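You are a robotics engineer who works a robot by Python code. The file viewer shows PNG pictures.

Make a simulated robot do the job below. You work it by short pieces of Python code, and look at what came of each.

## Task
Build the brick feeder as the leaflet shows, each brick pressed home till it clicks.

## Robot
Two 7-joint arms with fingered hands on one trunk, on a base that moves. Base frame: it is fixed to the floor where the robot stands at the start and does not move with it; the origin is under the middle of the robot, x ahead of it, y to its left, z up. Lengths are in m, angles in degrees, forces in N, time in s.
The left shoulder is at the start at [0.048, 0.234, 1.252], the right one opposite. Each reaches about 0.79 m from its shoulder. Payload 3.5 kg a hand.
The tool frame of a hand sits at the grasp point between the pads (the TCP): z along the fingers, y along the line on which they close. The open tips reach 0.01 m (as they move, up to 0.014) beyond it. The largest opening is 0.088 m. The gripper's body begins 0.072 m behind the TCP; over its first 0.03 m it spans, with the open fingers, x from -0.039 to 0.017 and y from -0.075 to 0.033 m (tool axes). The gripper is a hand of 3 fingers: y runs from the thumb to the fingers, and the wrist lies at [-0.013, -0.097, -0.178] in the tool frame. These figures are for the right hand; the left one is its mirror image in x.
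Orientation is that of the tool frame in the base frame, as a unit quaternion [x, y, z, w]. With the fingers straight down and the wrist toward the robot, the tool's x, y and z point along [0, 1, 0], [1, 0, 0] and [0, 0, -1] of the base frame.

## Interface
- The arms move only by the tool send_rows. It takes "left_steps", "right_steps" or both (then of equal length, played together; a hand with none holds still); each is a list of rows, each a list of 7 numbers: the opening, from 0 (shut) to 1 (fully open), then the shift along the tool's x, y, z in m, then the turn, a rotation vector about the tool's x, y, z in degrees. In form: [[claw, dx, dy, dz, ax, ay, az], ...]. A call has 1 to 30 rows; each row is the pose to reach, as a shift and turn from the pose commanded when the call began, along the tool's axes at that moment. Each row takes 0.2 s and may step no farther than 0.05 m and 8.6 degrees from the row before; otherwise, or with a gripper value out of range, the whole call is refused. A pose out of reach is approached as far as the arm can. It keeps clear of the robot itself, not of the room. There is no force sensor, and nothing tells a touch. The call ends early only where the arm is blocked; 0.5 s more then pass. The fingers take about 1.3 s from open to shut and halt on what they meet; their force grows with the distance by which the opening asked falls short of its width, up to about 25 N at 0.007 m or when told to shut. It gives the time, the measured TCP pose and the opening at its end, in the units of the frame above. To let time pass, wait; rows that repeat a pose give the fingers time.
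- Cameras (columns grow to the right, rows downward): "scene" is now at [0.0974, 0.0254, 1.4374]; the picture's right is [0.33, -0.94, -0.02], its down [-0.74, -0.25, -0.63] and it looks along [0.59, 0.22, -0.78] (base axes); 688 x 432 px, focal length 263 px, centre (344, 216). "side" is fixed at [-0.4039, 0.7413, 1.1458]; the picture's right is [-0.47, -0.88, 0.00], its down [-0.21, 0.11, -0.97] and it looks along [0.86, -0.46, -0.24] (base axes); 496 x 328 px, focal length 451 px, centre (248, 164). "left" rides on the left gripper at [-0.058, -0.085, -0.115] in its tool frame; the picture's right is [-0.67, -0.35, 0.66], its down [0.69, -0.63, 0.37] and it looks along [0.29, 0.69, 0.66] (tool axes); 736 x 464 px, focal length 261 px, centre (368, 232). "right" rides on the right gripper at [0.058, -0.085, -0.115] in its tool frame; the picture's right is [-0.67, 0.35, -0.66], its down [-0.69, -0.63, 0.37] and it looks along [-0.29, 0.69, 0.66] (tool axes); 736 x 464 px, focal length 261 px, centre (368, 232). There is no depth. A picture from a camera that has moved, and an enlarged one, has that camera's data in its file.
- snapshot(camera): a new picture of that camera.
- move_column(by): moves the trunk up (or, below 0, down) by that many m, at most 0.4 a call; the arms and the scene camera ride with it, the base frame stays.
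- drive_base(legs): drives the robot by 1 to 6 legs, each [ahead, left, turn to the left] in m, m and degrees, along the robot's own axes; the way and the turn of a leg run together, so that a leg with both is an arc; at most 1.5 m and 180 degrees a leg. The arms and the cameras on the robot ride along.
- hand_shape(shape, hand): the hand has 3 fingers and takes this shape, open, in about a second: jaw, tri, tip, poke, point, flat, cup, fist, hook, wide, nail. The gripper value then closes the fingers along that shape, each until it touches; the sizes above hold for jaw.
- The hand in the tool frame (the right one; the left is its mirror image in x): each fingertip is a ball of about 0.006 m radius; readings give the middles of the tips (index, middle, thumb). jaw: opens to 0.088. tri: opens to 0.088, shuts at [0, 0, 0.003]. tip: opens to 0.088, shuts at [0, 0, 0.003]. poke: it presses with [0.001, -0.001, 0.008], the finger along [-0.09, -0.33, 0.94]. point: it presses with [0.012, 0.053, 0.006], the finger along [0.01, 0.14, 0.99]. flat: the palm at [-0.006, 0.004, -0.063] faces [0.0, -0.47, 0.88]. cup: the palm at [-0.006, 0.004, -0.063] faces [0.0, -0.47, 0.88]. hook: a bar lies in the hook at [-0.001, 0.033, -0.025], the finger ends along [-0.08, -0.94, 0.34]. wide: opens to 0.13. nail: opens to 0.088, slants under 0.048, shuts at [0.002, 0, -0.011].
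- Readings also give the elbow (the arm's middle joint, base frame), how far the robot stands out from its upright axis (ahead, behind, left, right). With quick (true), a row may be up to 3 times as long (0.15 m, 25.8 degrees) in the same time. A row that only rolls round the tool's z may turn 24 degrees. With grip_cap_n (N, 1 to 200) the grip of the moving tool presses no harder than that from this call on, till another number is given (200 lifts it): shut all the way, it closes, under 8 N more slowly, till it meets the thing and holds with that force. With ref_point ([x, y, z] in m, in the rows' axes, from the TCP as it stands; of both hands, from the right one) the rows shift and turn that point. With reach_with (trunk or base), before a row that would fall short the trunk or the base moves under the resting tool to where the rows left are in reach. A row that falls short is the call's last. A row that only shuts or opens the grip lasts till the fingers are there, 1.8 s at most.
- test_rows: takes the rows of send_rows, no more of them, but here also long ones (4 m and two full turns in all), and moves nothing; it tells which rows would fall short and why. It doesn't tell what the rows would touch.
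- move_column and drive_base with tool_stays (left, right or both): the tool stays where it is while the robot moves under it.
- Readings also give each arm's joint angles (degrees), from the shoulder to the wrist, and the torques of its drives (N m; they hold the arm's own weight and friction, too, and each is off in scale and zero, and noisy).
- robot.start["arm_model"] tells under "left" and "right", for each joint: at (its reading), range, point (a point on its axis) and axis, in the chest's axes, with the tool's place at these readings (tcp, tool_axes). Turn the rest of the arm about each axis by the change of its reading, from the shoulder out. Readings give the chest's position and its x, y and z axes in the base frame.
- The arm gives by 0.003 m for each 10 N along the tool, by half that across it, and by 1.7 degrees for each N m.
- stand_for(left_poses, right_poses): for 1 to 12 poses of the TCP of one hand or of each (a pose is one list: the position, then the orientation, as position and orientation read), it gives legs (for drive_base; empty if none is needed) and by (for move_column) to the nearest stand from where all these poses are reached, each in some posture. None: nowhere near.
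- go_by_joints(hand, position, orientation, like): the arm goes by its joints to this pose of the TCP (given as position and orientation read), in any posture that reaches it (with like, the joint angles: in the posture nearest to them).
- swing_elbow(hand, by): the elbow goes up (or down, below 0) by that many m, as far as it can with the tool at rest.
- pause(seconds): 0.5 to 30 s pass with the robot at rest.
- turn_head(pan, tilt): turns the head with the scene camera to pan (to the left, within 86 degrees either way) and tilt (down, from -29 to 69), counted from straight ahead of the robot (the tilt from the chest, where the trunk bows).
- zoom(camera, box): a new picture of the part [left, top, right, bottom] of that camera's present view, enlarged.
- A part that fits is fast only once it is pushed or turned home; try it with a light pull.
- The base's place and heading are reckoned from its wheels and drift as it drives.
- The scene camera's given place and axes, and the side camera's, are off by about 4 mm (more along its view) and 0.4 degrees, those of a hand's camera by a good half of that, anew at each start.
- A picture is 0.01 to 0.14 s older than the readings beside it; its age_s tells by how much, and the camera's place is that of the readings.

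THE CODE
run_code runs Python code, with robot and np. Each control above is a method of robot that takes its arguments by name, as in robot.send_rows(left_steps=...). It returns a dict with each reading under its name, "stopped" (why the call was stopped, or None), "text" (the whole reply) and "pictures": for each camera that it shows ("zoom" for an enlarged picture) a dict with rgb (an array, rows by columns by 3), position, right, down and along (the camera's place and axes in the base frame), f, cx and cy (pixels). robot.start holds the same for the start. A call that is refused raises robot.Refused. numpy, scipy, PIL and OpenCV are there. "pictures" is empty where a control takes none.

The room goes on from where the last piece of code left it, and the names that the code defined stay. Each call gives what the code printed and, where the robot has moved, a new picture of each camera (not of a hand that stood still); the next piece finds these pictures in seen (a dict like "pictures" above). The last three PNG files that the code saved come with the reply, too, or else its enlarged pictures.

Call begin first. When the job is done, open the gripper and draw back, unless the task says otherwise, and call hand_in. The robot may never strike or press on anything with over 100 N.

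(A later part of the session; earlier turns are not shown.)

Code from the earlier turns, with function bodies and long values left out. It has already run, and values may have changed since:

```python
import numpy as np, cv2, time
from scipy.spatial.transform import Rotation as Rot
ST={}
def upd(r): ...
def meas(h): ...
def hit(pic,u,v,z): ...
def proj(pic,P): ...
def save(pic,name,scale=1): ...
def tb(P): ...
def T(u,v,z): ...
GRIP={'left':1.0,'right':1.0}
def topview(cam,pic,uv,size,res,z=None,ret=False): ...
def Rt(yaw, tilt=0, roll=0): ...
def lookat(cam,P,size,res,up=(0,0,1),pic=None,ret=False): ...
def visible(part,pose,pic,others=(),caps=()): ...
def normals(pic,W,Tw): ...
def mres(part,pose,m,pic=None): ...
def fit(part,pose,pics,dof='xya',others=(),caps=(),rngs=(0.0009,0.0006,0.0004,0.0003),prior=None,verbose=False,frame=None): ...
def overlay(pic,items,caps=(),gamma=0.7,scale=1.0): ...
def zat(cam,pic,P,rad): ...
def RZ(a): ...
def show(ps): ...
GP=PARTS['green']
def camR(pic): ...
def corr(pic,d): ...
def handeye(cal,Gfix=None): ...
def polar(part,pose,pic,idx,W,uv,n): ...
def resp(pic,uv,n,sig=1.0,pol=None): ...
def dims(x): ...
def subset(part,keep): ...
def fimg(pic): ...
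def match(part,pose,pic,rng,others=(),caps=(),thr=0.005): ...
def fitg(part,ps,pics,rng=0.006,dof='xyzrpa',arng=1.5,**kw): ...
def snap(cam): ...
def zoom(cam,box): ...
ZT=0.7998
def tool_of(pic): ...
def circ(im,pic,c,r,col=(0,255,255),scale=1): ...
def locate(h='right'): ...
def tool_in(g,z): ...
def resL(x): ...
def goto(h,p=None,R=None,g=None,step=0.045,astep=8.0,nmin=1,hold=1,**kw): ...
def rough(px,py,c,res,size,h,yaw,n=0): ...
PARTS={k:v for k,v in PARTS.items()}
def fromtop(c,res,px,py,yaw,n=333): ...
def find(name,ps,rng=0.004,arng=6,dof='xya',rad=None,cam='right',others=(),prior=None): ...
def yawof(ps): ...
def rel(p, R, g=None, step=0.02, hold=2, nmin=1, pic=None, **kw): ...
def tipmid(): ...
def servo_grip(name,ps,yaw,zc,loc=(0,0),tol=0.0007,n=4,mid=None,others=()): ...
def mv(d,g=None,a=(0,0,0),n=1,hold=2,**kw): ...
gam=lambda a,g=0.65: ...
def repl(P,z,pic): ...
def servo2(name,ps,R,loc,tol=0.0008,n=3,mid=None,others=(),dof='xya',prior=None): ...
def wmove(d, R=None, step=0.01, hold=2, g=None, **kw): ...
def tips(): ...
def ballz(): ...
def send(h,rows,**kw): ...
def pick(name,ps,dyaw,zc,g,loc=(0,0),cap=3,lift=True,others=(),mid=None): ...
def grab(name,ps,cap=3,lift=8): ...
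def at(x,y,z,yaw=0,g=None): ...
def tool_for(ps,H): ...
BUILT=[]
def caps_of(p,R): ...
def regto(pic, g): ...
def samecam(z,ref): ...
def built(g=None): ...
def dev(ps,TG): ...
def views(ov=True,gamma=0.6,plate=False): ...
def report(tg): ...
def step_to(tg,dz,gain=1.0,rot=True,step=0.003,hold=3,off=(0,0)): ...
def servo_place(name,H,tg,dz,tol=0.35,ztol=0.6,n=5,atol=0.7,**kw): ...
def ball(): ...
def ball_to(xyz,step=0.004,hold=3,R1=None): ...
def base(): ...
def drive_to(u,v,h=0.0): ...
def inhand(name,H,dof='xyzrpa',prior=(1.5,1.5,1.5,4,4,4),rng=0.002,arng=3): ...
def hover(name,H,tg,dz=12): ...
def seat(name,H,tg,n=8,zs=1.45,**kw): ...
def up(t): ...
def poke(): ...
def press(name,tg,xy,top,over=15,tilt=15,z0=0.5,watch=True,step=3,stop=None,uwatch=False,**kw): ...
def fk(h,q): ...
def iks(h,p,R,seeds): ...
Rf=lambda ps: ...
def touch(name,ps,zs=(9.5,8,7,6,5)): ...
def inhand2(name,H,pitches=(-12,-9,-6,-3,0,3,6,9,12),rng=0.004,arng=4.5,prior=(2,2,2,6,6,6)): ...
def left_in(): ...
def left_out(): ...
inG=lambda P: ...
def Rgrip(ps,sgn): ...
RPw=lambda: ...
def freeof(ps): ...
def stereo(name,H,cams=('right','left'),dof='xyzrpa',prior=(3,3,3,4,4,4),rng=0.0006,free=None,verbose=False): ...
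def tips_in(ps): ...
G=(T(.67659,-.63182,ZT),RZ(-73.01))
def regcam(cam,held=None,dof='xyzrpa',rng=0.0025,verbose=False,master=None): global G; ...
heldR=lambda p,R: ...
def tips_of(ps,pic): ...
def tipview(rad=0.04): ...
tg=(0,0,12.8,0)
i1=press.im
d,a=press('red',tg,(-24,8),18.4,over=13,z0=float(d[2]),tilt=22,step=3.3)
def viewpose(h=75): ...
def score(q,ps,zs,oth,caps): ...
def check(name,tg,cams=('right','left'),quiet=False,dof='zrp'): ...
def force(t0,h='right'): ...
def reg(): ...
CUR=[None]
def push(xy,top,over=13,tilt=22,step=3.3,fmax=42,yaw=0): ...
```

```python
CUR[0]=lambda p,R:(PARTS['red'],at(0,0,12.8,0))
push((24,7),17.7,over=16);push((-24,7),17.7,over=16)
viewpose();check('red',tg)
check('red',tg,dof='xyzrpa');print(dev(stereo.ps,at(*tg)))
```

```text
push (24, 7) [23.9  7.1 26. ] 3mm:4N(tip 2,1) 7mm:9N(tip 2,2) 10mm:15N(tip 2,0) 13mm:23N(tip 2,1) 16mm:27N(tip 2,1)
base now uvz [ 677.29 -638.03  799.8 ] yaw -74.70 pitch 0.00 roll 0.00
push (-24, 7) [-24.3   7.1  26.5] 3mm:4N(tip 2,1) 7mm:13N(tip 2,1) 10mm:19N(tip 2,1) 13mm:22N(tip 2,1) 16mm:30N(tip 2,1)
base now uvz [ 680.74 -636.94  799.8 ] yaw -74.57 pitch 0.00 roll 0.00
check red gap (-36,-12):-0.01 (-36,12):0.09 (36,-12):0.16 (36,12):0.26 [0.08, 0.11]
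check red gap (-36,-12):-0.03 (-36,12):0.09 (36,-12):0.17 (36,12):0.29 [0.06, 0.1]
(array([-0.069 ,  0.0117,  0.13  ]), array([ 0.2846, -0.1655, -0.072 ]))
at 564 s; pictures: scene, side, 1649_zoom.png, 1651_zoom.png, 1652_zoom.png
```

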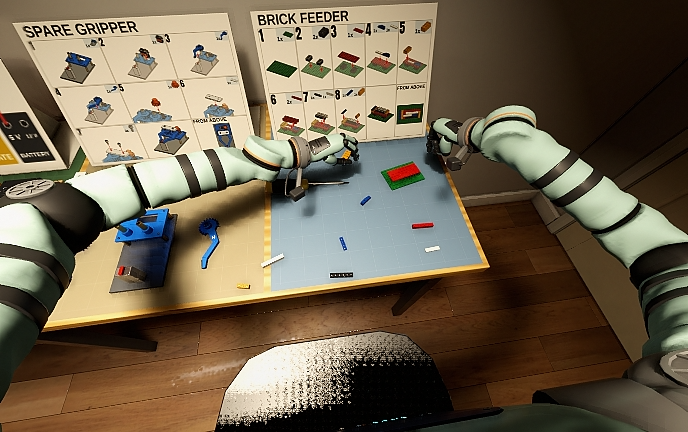

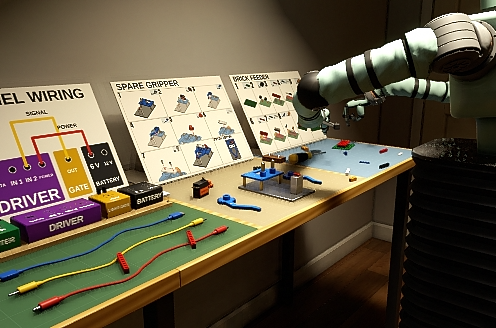

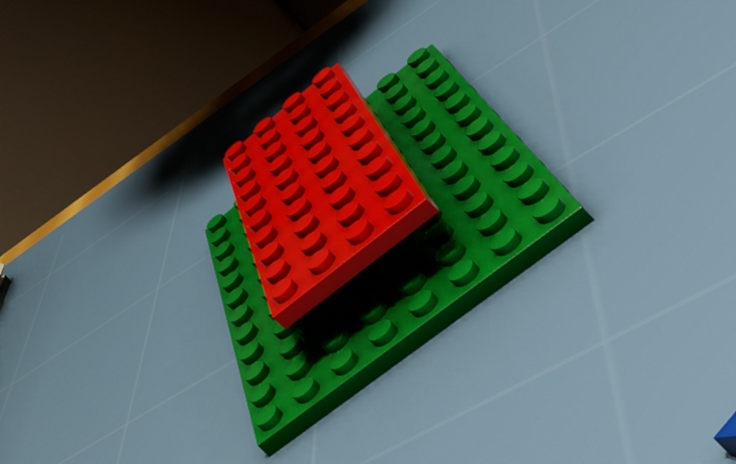

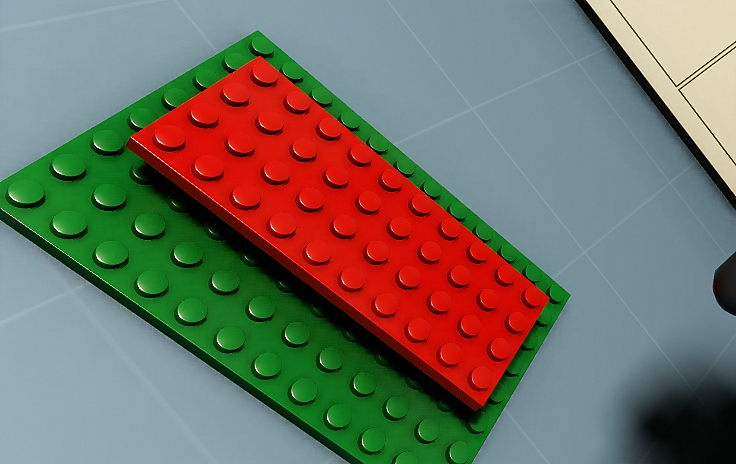

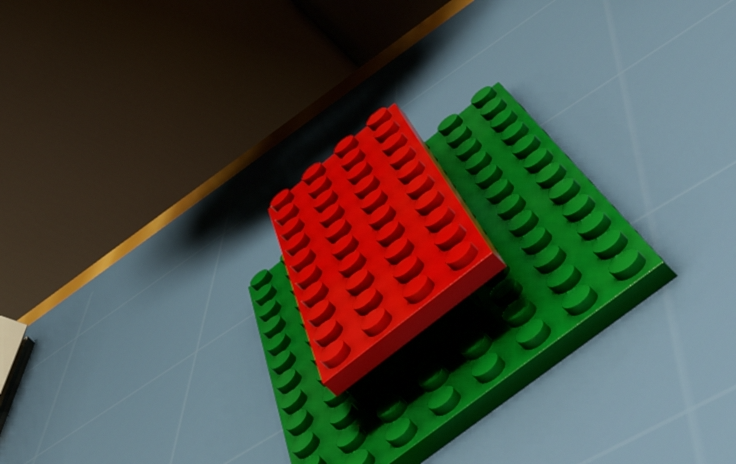

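```python
BUILT.append(('red',0,0,12.8,0));CUR[0]=None
sc=snap('scene');c=hit(sc,432,249,ZT+0.003);print(tb(c))
upd(robot.hand_shape(shape='nail',hand='right'));GRIP['right']=1
goto('right',c+[0,0,0.07],Rt(5),g=0.22,hold=3);print(ST['right_joint angles'],tb(ST['right_elbow']));tips()
TL=find('tile',(np.r_[c[:2],ZT],RZ(95)),rng=0.006,arng=7.5)
save(find.im,'a.png')
```

```text
[ 0.4689 -0.6519  0.8028]
Traceback (most recent call last):
  File "code102", line 5, in <module>
    goto('right',c+[0,0,0.07],Rt(5),g=0.22,hold=3);print(ST['right_joint angles'],tb(ST['right_elbow']));tips()
    ~~~~^^^^^^^^^^^^^^^^^^^^^^^^^^^^^^^^^^^^^^^^^^
  File "code31", line 17, in goto
    r=send(h,rows,**kw);e,a=err(h,p,R)
  File "code50", line 7, in send
    if r['stopped'] or odd: raise RuntimeError('send: %s %s'%(r['stopped'],odd))
                            ^^^^^^^^^^^^^^^^^^^^^^^^^^^^^^^^^^^^^^^^^^^^^^^^^^^^
RuntimeError: send: None ['right hand out of reach, approached as far as the arm can: row 6 (row 6: joint 4 at its end (1 is at the shoulder); short by 0.023 m and 2.0 degrees)']
at 567 s; pictures: scene, right, side
```

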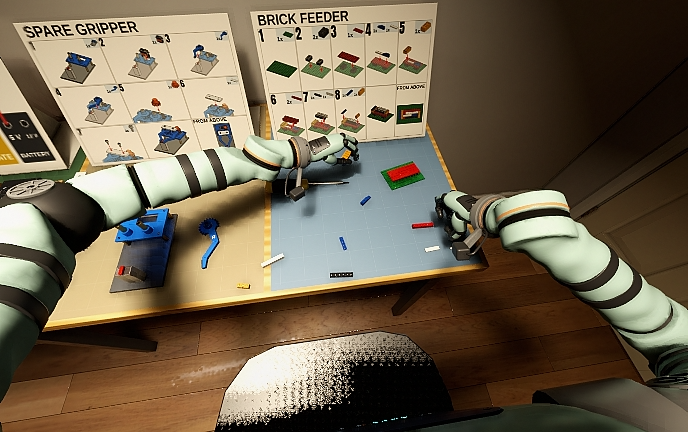

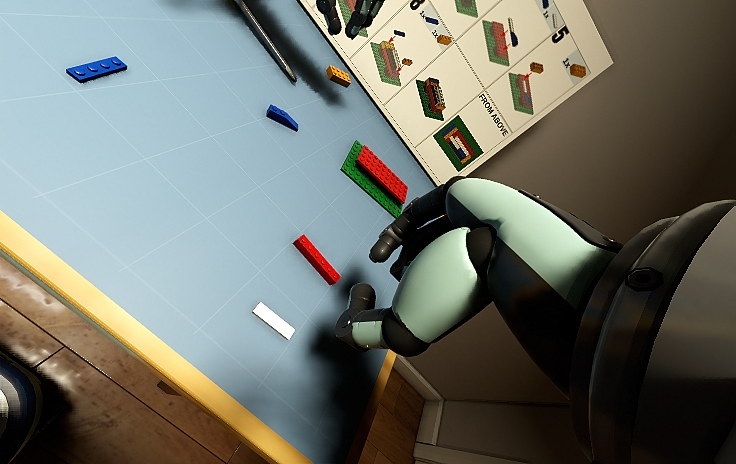

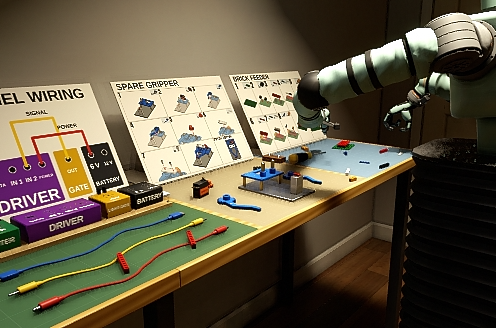

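```python
import inspect
print(BUILT, show(G), base())
for k,q in PARTS.items(): print(k,q.a,q.b,q.h)
```

```text
[('k23', 24, 4, 3.2, 90), ('k23', -24, 4, 3.2, 90), ('red', 0, 0, 12.8, 0)] uvz [ 680.74 -636.94  799.8 ] yaw -74.57 pitch 0.00 roll 0.00 (np.float64(0.12495158194674082), np.float64(-0.4075158673831081), 0.25)
green 0.0479 0.0319 0.0032
k23 0.0119 0.0079 0.0096
red 0.0399 0.0159 0.0032
tile 0.0159 0.0039000000000000003 0.0032
slope 0.0159 0.0039000000000000003 0.0096
o24 0.0159 0.0079 0.0096
r18 0.0319 0.0039000000000000003 0.0096
b16 0.0239 0.0039000000000000003 0.0096
b14 0.0159 0.0039000000000000003 0.0032
o13 0.0119 0.0039000000000000003 0.0096
k23b 0.0119 0.0079 0.0096
at 567 s; pictures: none, as the robot has not moved
```

```python
r=upd(robot.drive_base(legs=[[-0.055,0,0]],tool_stays='both'));print(r['stopped'],base())
print(show(meas('right')),show(meas('left')),ST['right_joint angles'])
import time
```

```text
None (np.float64(0.07078016927144534), np.float64(-0.408339304546973), 0.34999999999999787)
uvz [ 496.19 -657.68  871.8 ] yaw 96.36 pitch -0.02 roll 179.08 uvz [ 681.3  -497.67  881.4 ] yaw 19.91 pitch 0.26 roll 141.83 [15.2, 49.1, -14.3, 133.9, 62.1, -101.6, 70.1]
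at 569 s; pictures: scene, side
```

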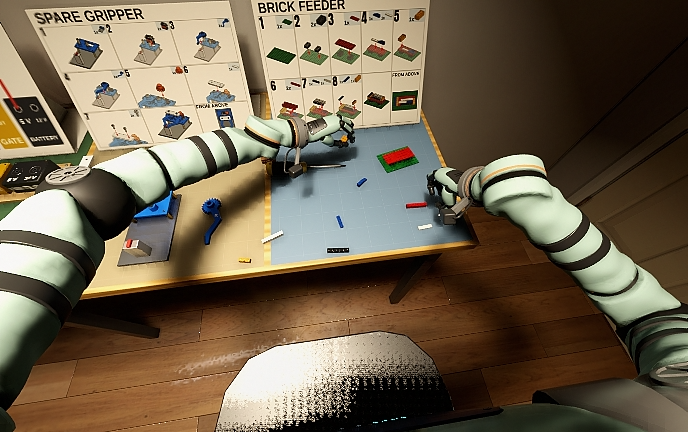

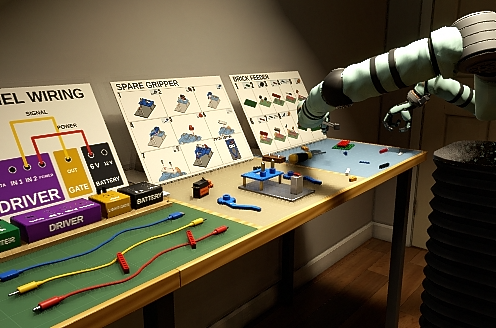

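```python
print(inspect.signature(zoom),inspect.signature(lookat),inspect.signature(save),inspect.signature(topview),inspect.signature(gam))
z1=zoom('scene',[350,5,430,75]);save(z1['rgb'],'a.png') if False else None
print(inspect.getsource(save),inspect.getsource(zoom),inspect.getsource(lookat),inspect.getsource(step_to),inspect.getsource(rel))
```

```text
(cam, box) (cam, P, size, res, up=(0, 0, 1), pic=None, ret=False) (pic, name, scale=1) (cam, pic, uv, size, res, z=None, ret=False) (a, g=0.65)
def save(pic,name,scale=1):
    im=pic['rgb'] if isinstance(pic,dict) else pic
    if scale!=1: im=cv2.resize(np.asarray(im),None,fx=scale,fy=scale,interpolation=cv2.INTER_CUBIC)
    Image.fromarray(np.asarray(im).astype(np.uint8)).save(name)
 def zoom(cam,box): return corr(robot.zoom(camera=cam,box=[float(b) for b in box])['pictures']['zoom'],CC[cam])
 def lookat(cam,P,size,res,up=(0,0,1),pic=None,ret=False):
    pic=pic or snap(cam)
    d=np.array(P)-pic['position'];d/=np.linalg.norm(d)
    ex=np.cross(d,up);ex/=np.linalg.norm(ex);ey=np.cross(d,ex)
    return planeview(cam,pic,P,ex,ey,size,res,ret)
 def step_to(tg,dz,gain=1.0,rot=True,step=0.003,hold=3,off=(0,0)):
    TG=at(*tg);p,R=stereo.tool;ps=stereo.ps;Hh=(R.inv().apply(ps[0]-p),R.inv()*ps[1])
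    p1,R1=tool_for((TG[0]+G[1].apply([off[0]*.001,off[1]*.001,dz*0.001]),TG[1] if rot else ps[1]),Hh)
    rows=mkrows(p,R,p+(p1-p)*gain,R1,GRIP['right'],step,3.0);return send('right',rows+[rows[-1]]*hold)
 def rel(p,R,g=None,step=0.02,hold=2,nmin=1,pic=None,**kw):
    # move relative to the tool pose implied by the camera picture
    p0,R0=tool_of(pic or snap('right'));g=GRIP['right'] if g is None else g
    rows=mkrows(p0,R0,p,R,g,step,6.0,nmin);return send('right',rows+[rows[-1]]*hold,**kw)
at 569 s; pictures: 1660_zoom.png
```

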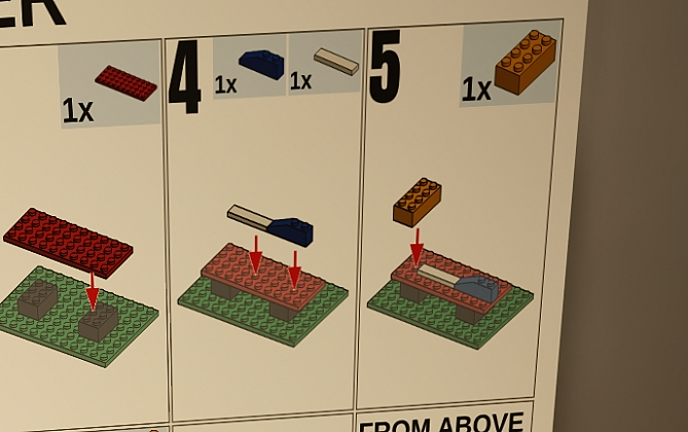

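```python
z1=zoom('scene',[360,75,425,120]);z2=zoom('scene',[265,75,365,125]);z3=zoom('scene',[388,84,422,110])
```

```text
at 569 s; pictures: 1661_zoom.png, 1662_zoom.png, 1663_zoom.png
```

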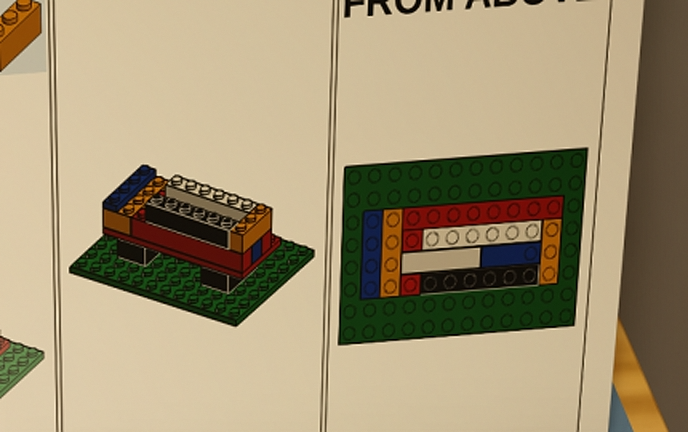

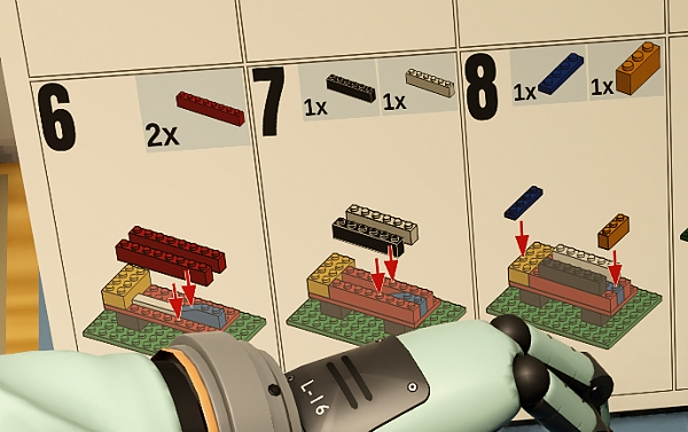

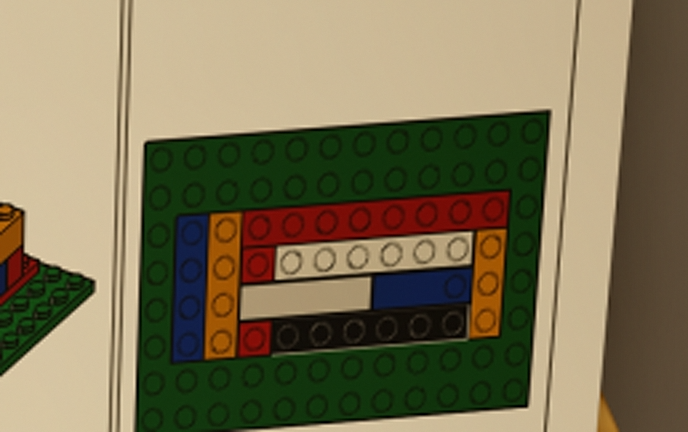

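```python
tl=(T(0.469,-0.652,ZT),RZ(95))
print(show(tl),yawof(tl),ST['right_shape'],GRIP)
Rf=lambda ps:Rt(yawof(ps)-90)
goto('right',tl[0]+[0,0,0.05],Rf(tl),0.22,hold=1)
goto('right',tl[0]+[0,0,0.022],Rf(tl),0.22,hold=3,step=0.015)
tl=find('tile',tl,rng=0.009,arng=9);save(find.im,'a.png');tips();print(ST['right_joint angles'])
```

```text
uvz [ 469.  -652.   799.8] yaw 95.00 pitch 0.00 roll 0.00 95.0 nail {'left': 0.05, 'right': 0.22}
fit [ 0.14 -0.23  0.    0.    0.    0.13] [(114, 115, 0.043)] sd [0.06 0.06 0.36]
tile uvz [ 470.08 -651.83  799.8 ] yaw 95.13 pitch 0.00 roll 0.00
570.9 0.0189 [[0.0024, 0.0156, -0.0103], [-0.0081, -0.0036, -0.04], [0.0025, -0.0165, -0.0113]]
[7.9, 46.0, -19.0, 133.2, 49.9, -95.0, 68.3]
at 571 s; pictures: scene, right, side, a.png
```

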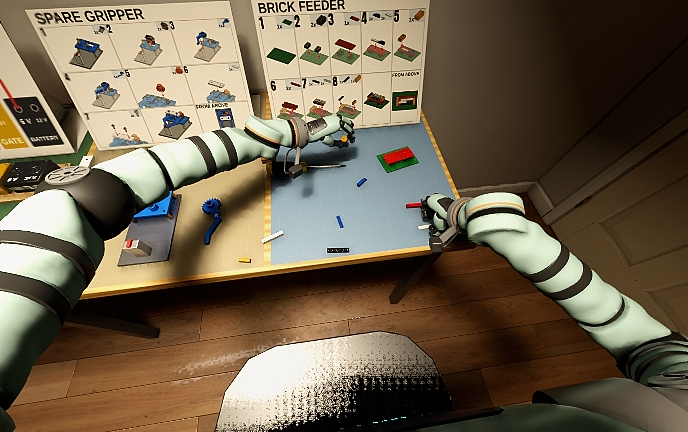

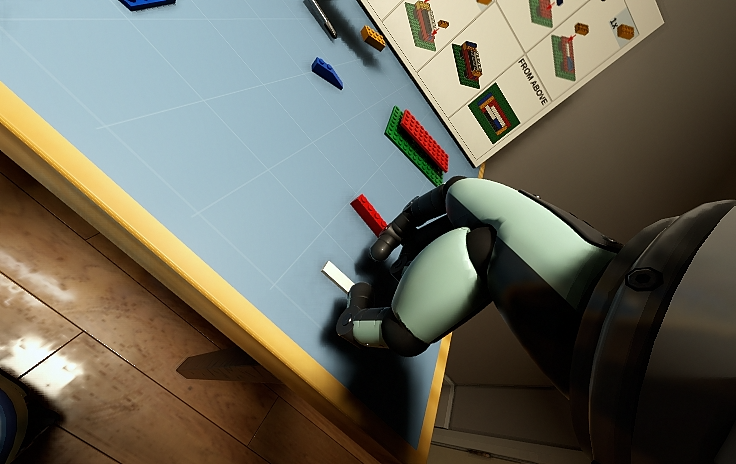

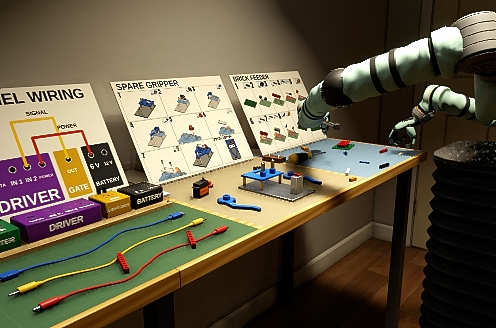

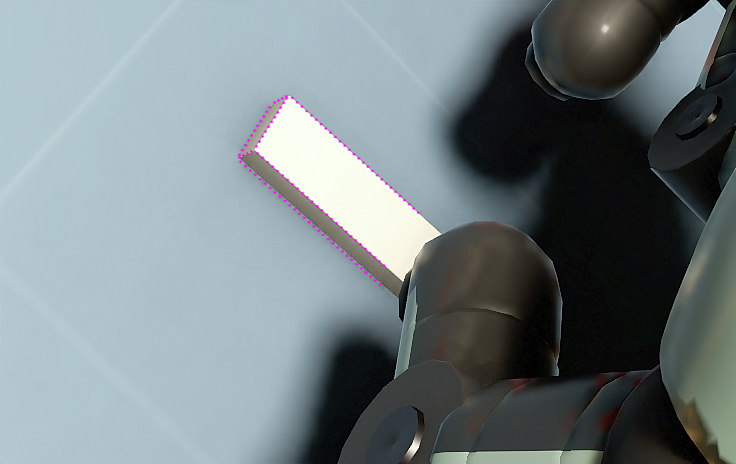

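```python
tl=servo2('tile',tl,Rf,[0,0,0.016],n=1,tol=0.0006)
tl=servo2('tile',tl,Rf,[0,0,0.0095],n=2,tol=0.0008)
print(ballz());save(find.im,'a.png');tips()
save(lookat('side',tl[0]+[0,0,0.008],(0.12,0.07),0.12/736),'b.png')
```

```text
fit [0.21 0.2  0.   0.   0.   0.75] [(114, 115, 0.043)] sd [0.06 0.06 0.36]
tile uvz [ 470.09 -651.83  799.8 ] yaw 95.14 pitch 0.00 roll 0.00
to go [-2.33  1.72 14.54] [-0.    0.19 -0.35]
fit [-0.01 -0.35  0.    0.    0.   -0.87] [(110, 111, 0.044)] sd [0.05 0.06 0.28]
tile uvz [ 471.25 -651.06  799.8 ] yaw 95.01 pitch 0.00 roll 0.00
to go [-0.13 -0.27 -0.12] [-0.05  0.12  0.37]
fit [0.2  0.21 0.   0.   0.   0.01] [(110, 111, 0.042)] sd [0.05 0.06 0.27]
tile uvz [ 471.25 -651.05  799.8 ] yaw 95.02 pitch 0.00 roll 0.00
to go [-0.1  -0.26  6.38] [-0.05  0.12  0.36]
fit [-0.01 -0.06  0.    0.    0.   -0.67] [(107, 108, 0.023)] sd [0.05 0.06 0.3 ]
tile uvz [ 470.18 -652.09  799.8 ] yaw 95.09 pitch 0.00 roll 0.00
to go [-0.64 -0.02  0.23] [-0.08  0.1   0.27]
0.00972127860878047
572.9 0.0189 [[0.0024, 0.0156, -0.0103], [-0.0081, -0.0036, -0.04], [0.0025, -0.0165, -0.0113]]
at 573 s; pictures: scene, right, side, a.png, b.png
```

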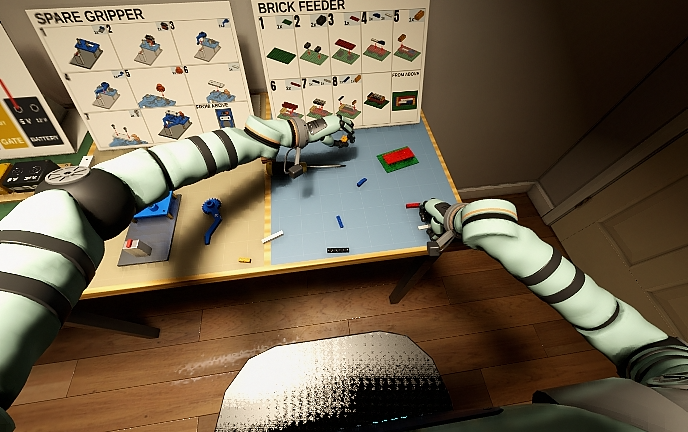

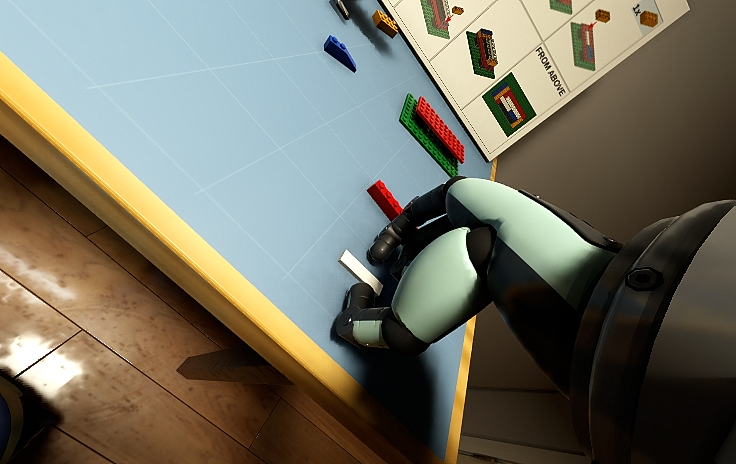

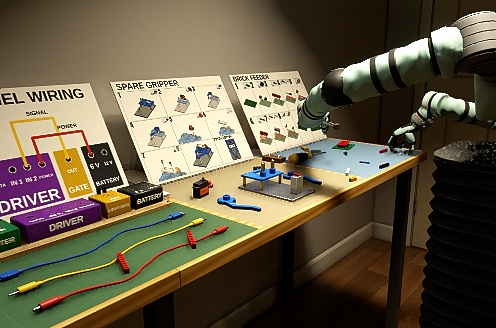

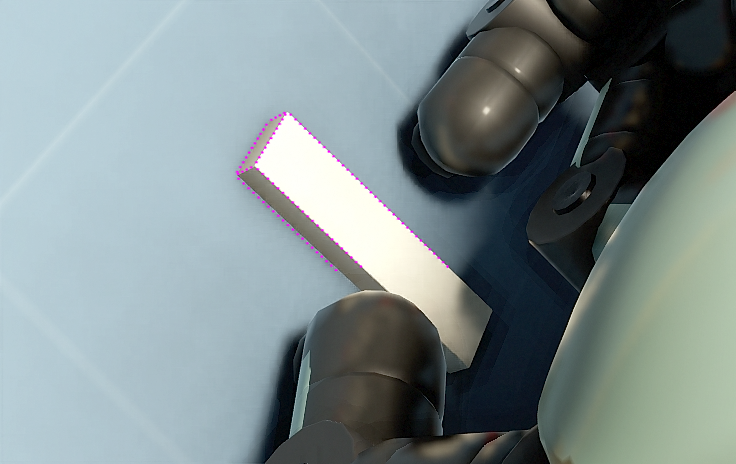

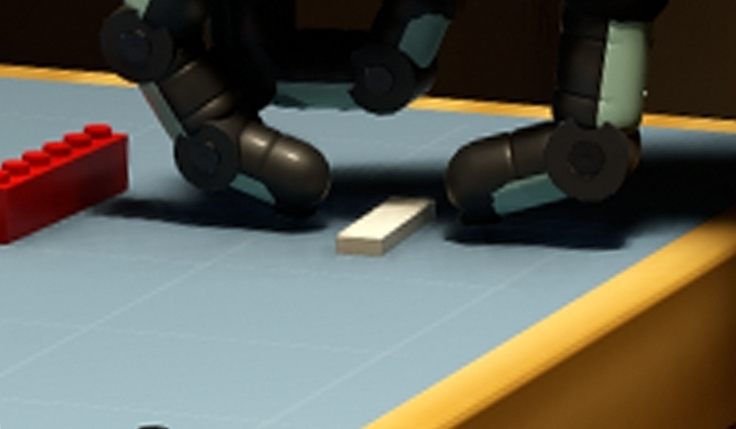

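```python
mv([-0.5,0,2.3],n=3,hold=2);print(ballz());tl=find('tile',tl,rng=0.0015,arng=0.75,dof='xyza');print('ball over part',ballz()-(tl[0][2]-ZT))
save(lookat('side',tl[0]+[0,0,0.008],(0.08,0.05),0.08/736),'b.png')
H=grab('tile',tl,cap=4,lift=8);save(find.im,'a.png')
save(lookat('side',tl[0]+[0,0,0.012],(0.08,0.05),0.08/736),'c.png')
```

```text
0.008294754980053831
fit [ 0.36 -0.42 -0.45  0.    0.   -0.63] [(121, 122, 0.008)] sd [0.79 0.07 0.87 0.26]
tile uvz [ 471.13 -652.28  799.35] yaw 95.21 pitch 0.00 roll 0.00
ball over part 0.008742906878442813
575.6 0.0002 [[0.0029, 0.0041, -0.0105], [-0.0086, -0.0028, -0.0442], [0.0022, -0.0115, -0.0106]]
expected in hand [ 1.9742  1.3191 -1.9623]
576.6 0.0 [[0.0036, 0.0041, -0.0089], [-0.0077, -0.0026, -0.0465], [0.0022, -0.0115, -0.0106]]
in hand [ 2.81  4.25 -3.97] by tips [  7.56  -3.7  -13.34] grip height -3.6 uvz [ 474.72 -652.42  810.69] yaw 90.73 pitch -2.85 roll -0.11
at 577 s; pictures: scene, right, side, b.png, a.png, c.png
```

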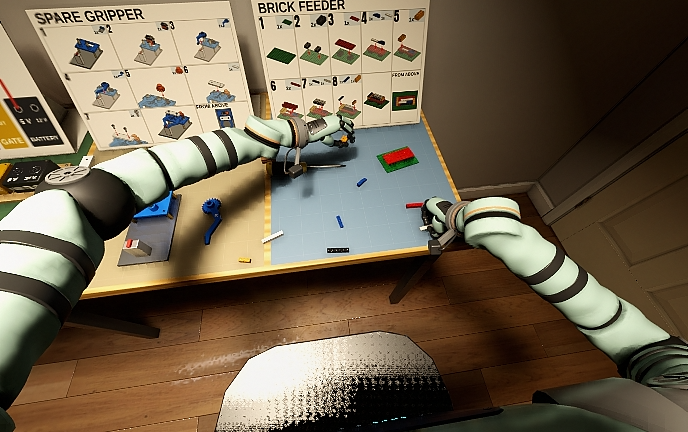

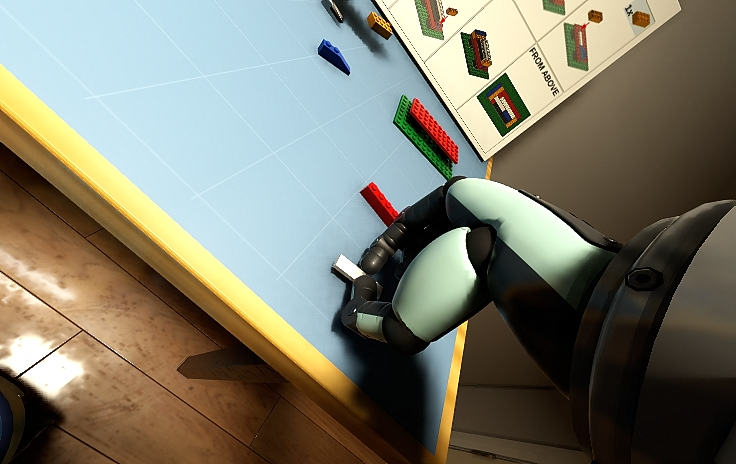

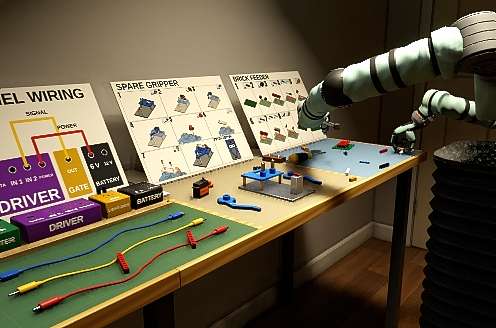

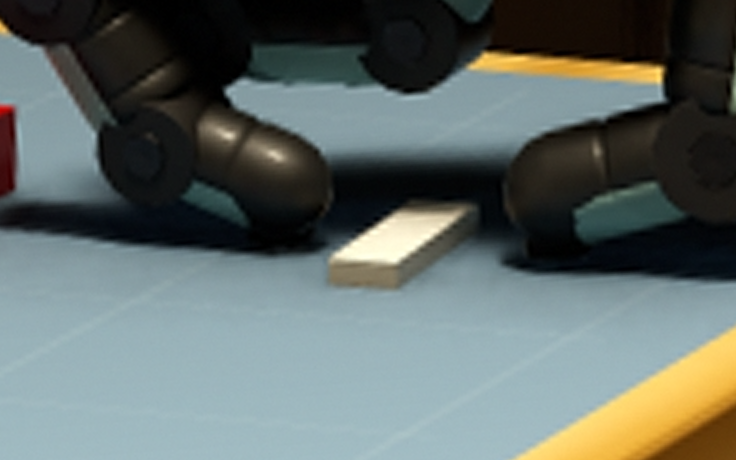

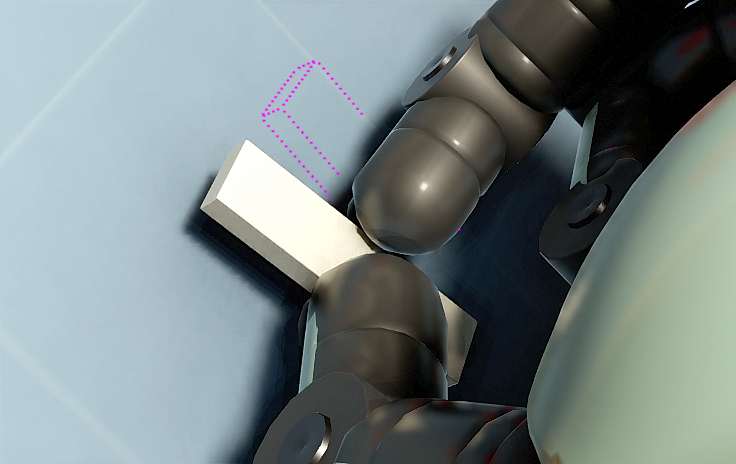

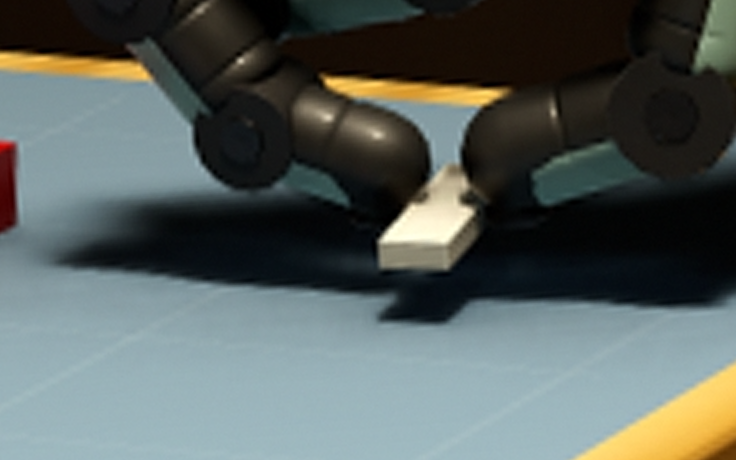

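```python
Hn=(np.array([0.0022,-0.0037,-0.002]),Rt(0).inv()*RZ(97))
H=inhand2('tile',Hn,pitches=(-16,-12,-8,-4,0,4,8,12,16),rng=0.003,arng=9);save(find.im,'a.png')
ps=inhand.ps
z=zat('side',snap('side'),ps[0],0.03);save(overlay(z,[(PARTS['tile'],ps)],()),'b.png');print(ST['clock'])
```

```text
fit [-0.1   0.09  0.01  2.68  0.58  1.27] [(72, 78, 0.07)] sd [0.87 0.21 1.   1.92 1.7  1.57]
in hand [ 1.93 -4.35 -2.32] up [ 0.16   0.017 -0.987] uvz [ 466.22 -654.04  809.07] yaw 94.18 pitch 9.42 roll 1.00
576.6
at 577 s; pictures: a.png, b.png
```

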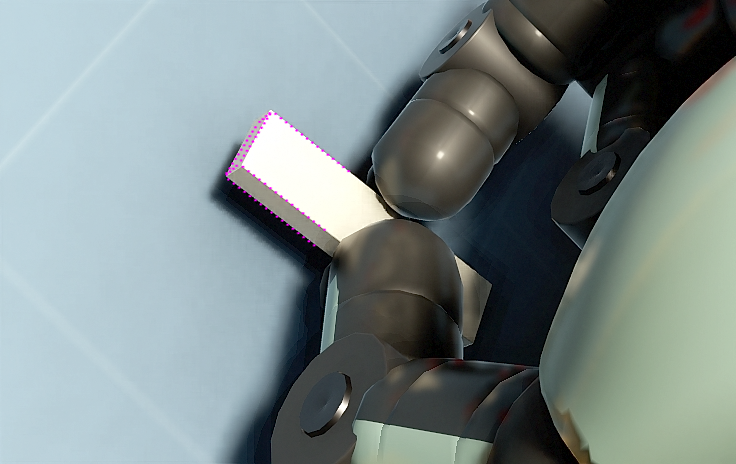

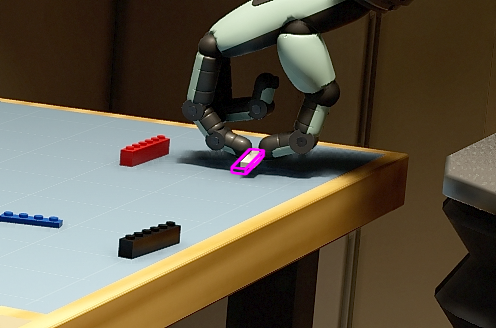

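```python
upd(robot.pause(seconds=3));tips()
H=inhand2('tile',H,pitches=(-8,-4,0,4,8),rng=0.002,arng=4.5);save(find.im,'a.png')
save(lookat('side',tl[0]+[0,0,0.012],(0.08,0.05),0.08/736),'c.png')
```

```text
579.6 0.0 [[0.0036, 0.0041, -0.0089], [-0.0077, -0.0026, -0.0465], [0.0022, -0.0115, -0.0106]]
fit [-0.41  0.16 -0.22  2.67 -0.45  0.79] [(72, 78, 0.041)] sd [0.87 0.11 0.99 1.58 1.51 1.16]
in hand [ 1.63 -4.24 -2.31] up [ 0.257  0.01  -0.966] uvz [ 466.43 -654.4   808.96] yaw 90.05 pitch 15.12 roll -0.57
at 580 s; pictures: scene, side, a.png, c.png
```

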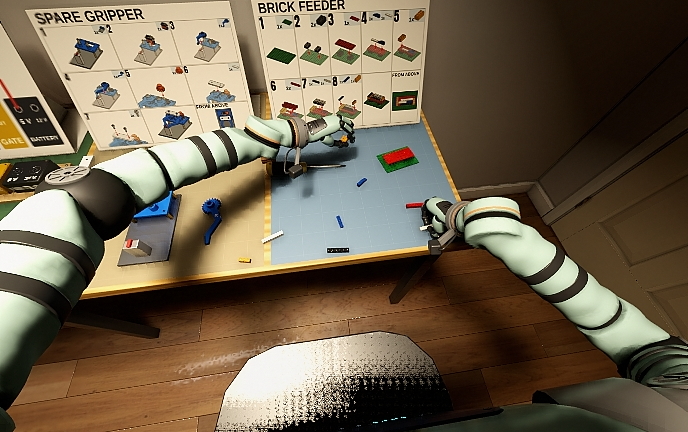

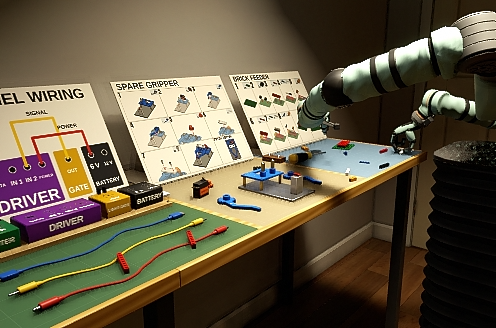

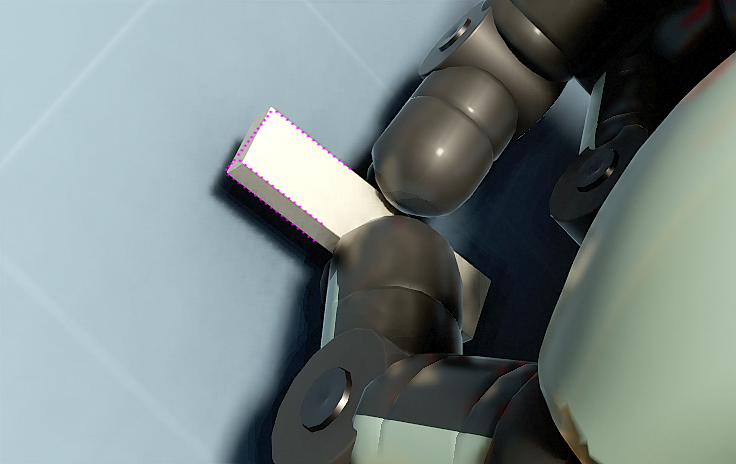

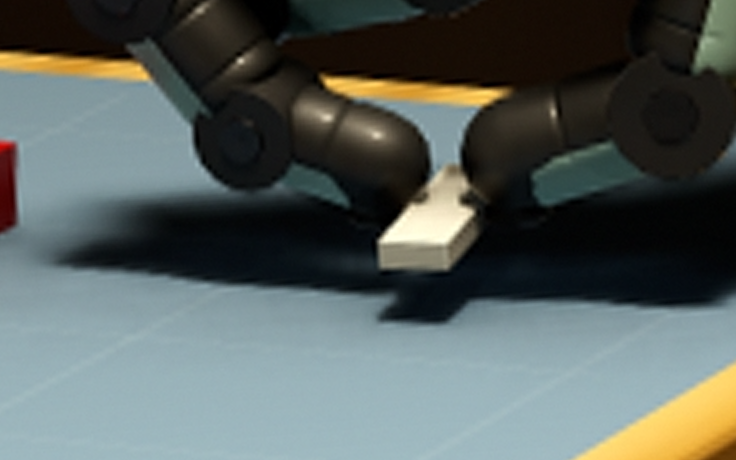

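```python
p,R=tool_of(snap('right'));ps=inhand.ps
ps=(ps[0],RZ(98)*Rot.from_euler('y',3.5,degrees=True))
g=fitg(PARTS['tile'],ps,[find.z],rng=0.001,arng=2,dof='xyza',caps=find.caps,prior=(1,1,1,3));print(show(g))
H=(R.inv().apply(g[0]-p),R.inv()*g[1]);print(H[0]*1000)
tg=(8,4,16.0,180);CUR[0]=None
wmove([0,0,45],step=0.012,hold=0)
hover('tile',H,tg,dz=9);tips()
H=stereo('tile',H,rng=0.001);report(tg);save(views(),'a.png');save(views(plate=True),'b.png')
```

```text
uvz [ 466.07 -653.43  808.87] yaw 97.23 pitch 3.50 roll 0.00
[ 2.6346 -4.5067 -2.2259]
585.3 0.0 [[0.0036, 0.0041, -0.0089], [-0.0077, -0.0026, -0.0465], [0.0022, -0.0115, -0.0106]]
dev [ 0.12 -0.79  7.71] rot [-1.2  -1.84  2.34] | hand [ 2.37 -3.79 -1.09] [0.05, 0.07] j1 13.4 j6 0.30
at 585 s; pictures: scene, right, side, a.png, b.png
```

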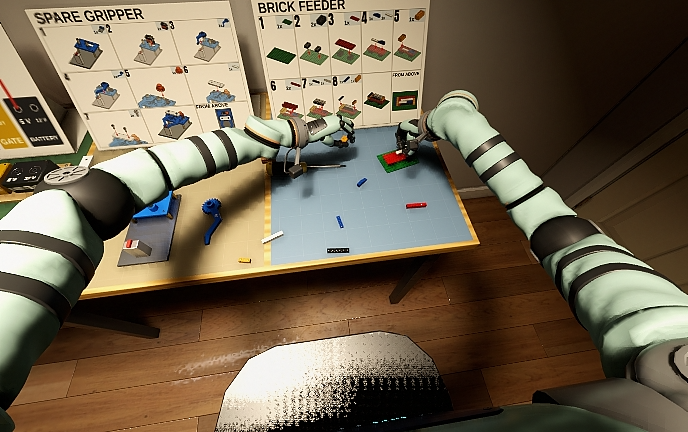

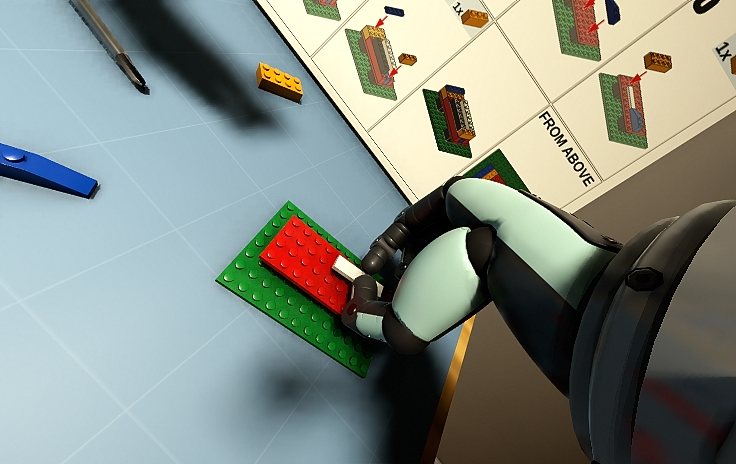

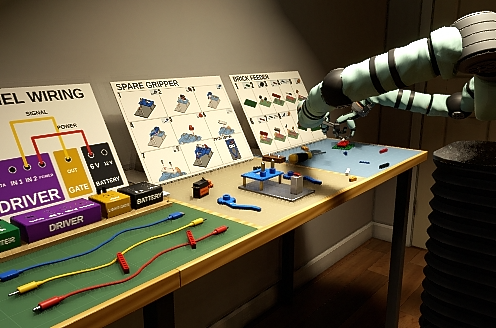

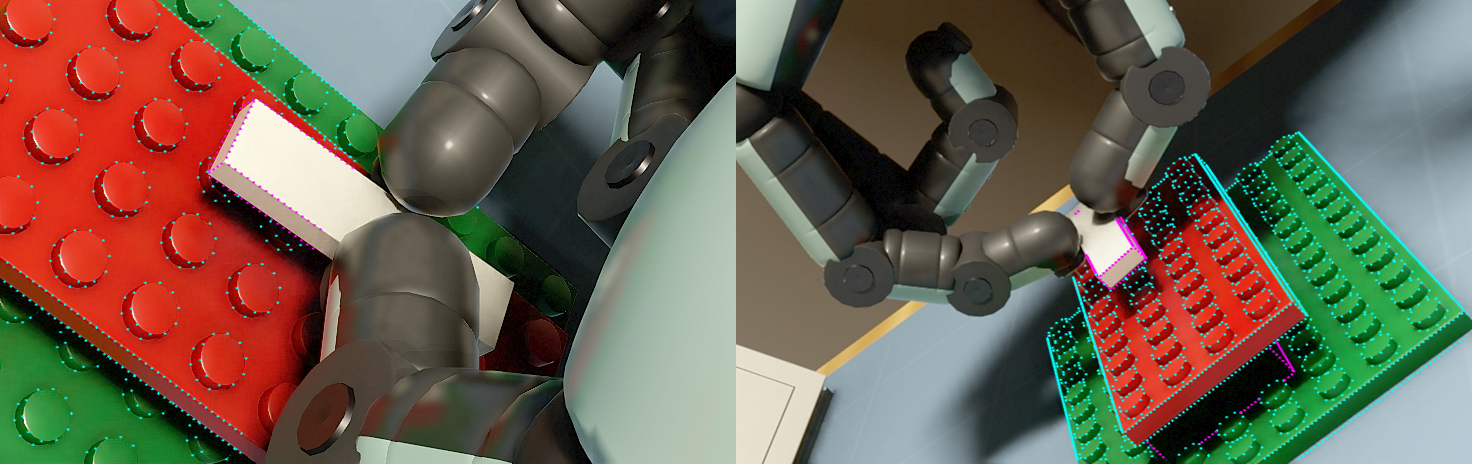

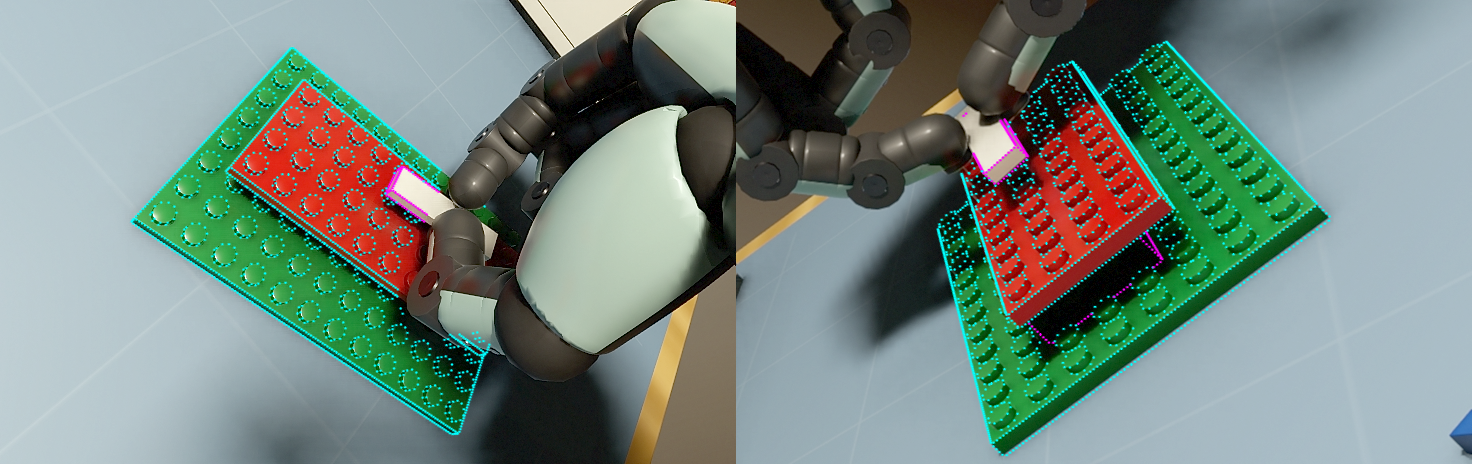

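```python
def capdraw(z,caps):
    im=gam(z['rgb'],0.6).copy()
    for i,(a,b,r) in enumerate(caps):
        for t in np.linspace(0,1,4):
            P=a+(b-a)*t;d=(P-z['position'])@z['along']
            if d<0.02: continue
            q=proj(z,P);q=np.ravel(q);cv2.circle(im,(int(q[0]),int(q[1])),int(z['f']*r/d),[(255,0,0),(0,255,0),(0,0,255),(255,255,0),(0,255,255),(255,0,255),(255,255,255)][i%7],1)
    return im
save(np.hstack([capdraw(z,stereo.caps) for z in stereo.zs]),'a.png')
```

```text
at 585 s; pictures: a.png
```

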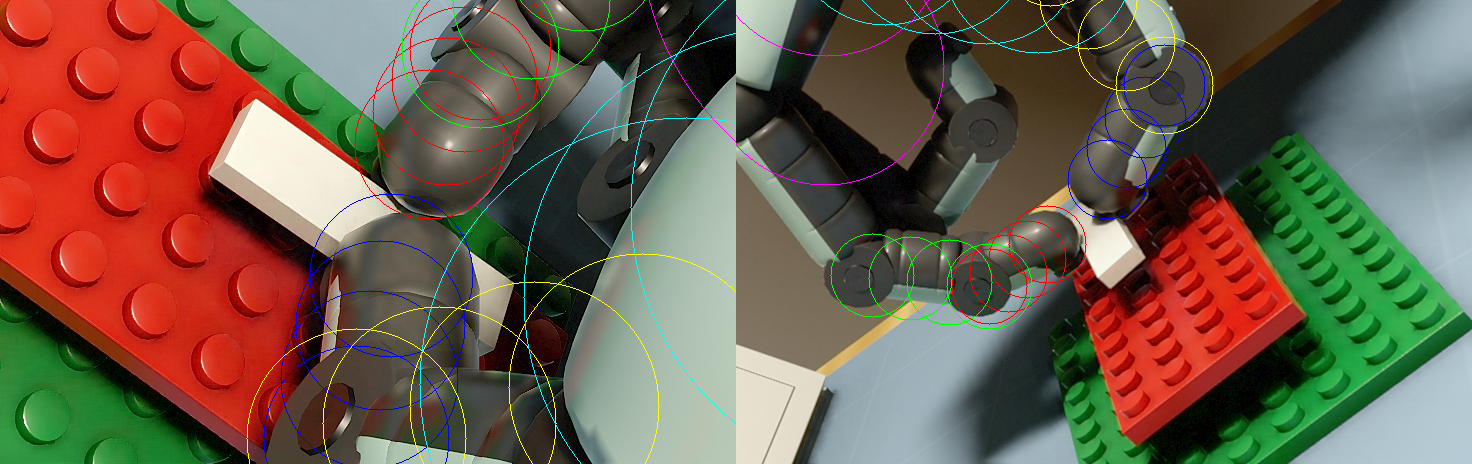

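```python
_caps_old=caps_of
def caps_of(p,R):
    if ST['right_shape']!='nail': return _caps_old(p,R)
    t=np.array(ST['right_fingertips']);o=[]
    a=t[0];b=a+[0,0.013,-0.001];c=b+[0,0.014,-0.016];o+=[(a,b,0.0068),(b,c,0.008)]
    a=t[2]+[0,-0.0008,0];b=a+[0,-0.018,-0.006];c=b+[0,-0.005,-0.03];o+=[(a,b,0.0068),(b+[0,-0.001,0],c,0.0072)]
    o+=[(np.array([-0.002,-0.032,-0.05]),np.array([-0.002,-0.02,-0.07]),0.0125),(np.array([0.0,0.01,-0.06]),np.array([-0.01,-0.04,-0.11]),0.022),(np.array([-0.01,-0.04,-0.11]),np.array([-0.013,-0.097,-0.178]),0.04)]
    return [(p+R.apply(a),p+R.apply(b),r) for a,b,r in o]
H=stereo('tile',H,rng=0,prior=(3,3,3,8,8,8));report(tg)
H=stereo('tile',H,rng=0,prior=(3,3,3,8,8,8));report(tg);save(views(),'a.png');save(np.hstack([capdraw(z,stereo.caps) for z in stereo.zs]),'b.png')
```

```text
dev [ 0.2  -0.85  7.89] rot [-1.35 -2.76  2.05] | hand [ 2.3  -3.86 -1.28] [0.04, 0.1] j1 13.4 j6 0.30
dev [ 0.19 -0.89  7.95] rot [-1.39 -2.93  1.93] | hand [ 2.31 -3.89 -1.33] [0.04, 0.1] j1 13.4 j6 0.30
at 585 s; pictures: a.png, b.png
```

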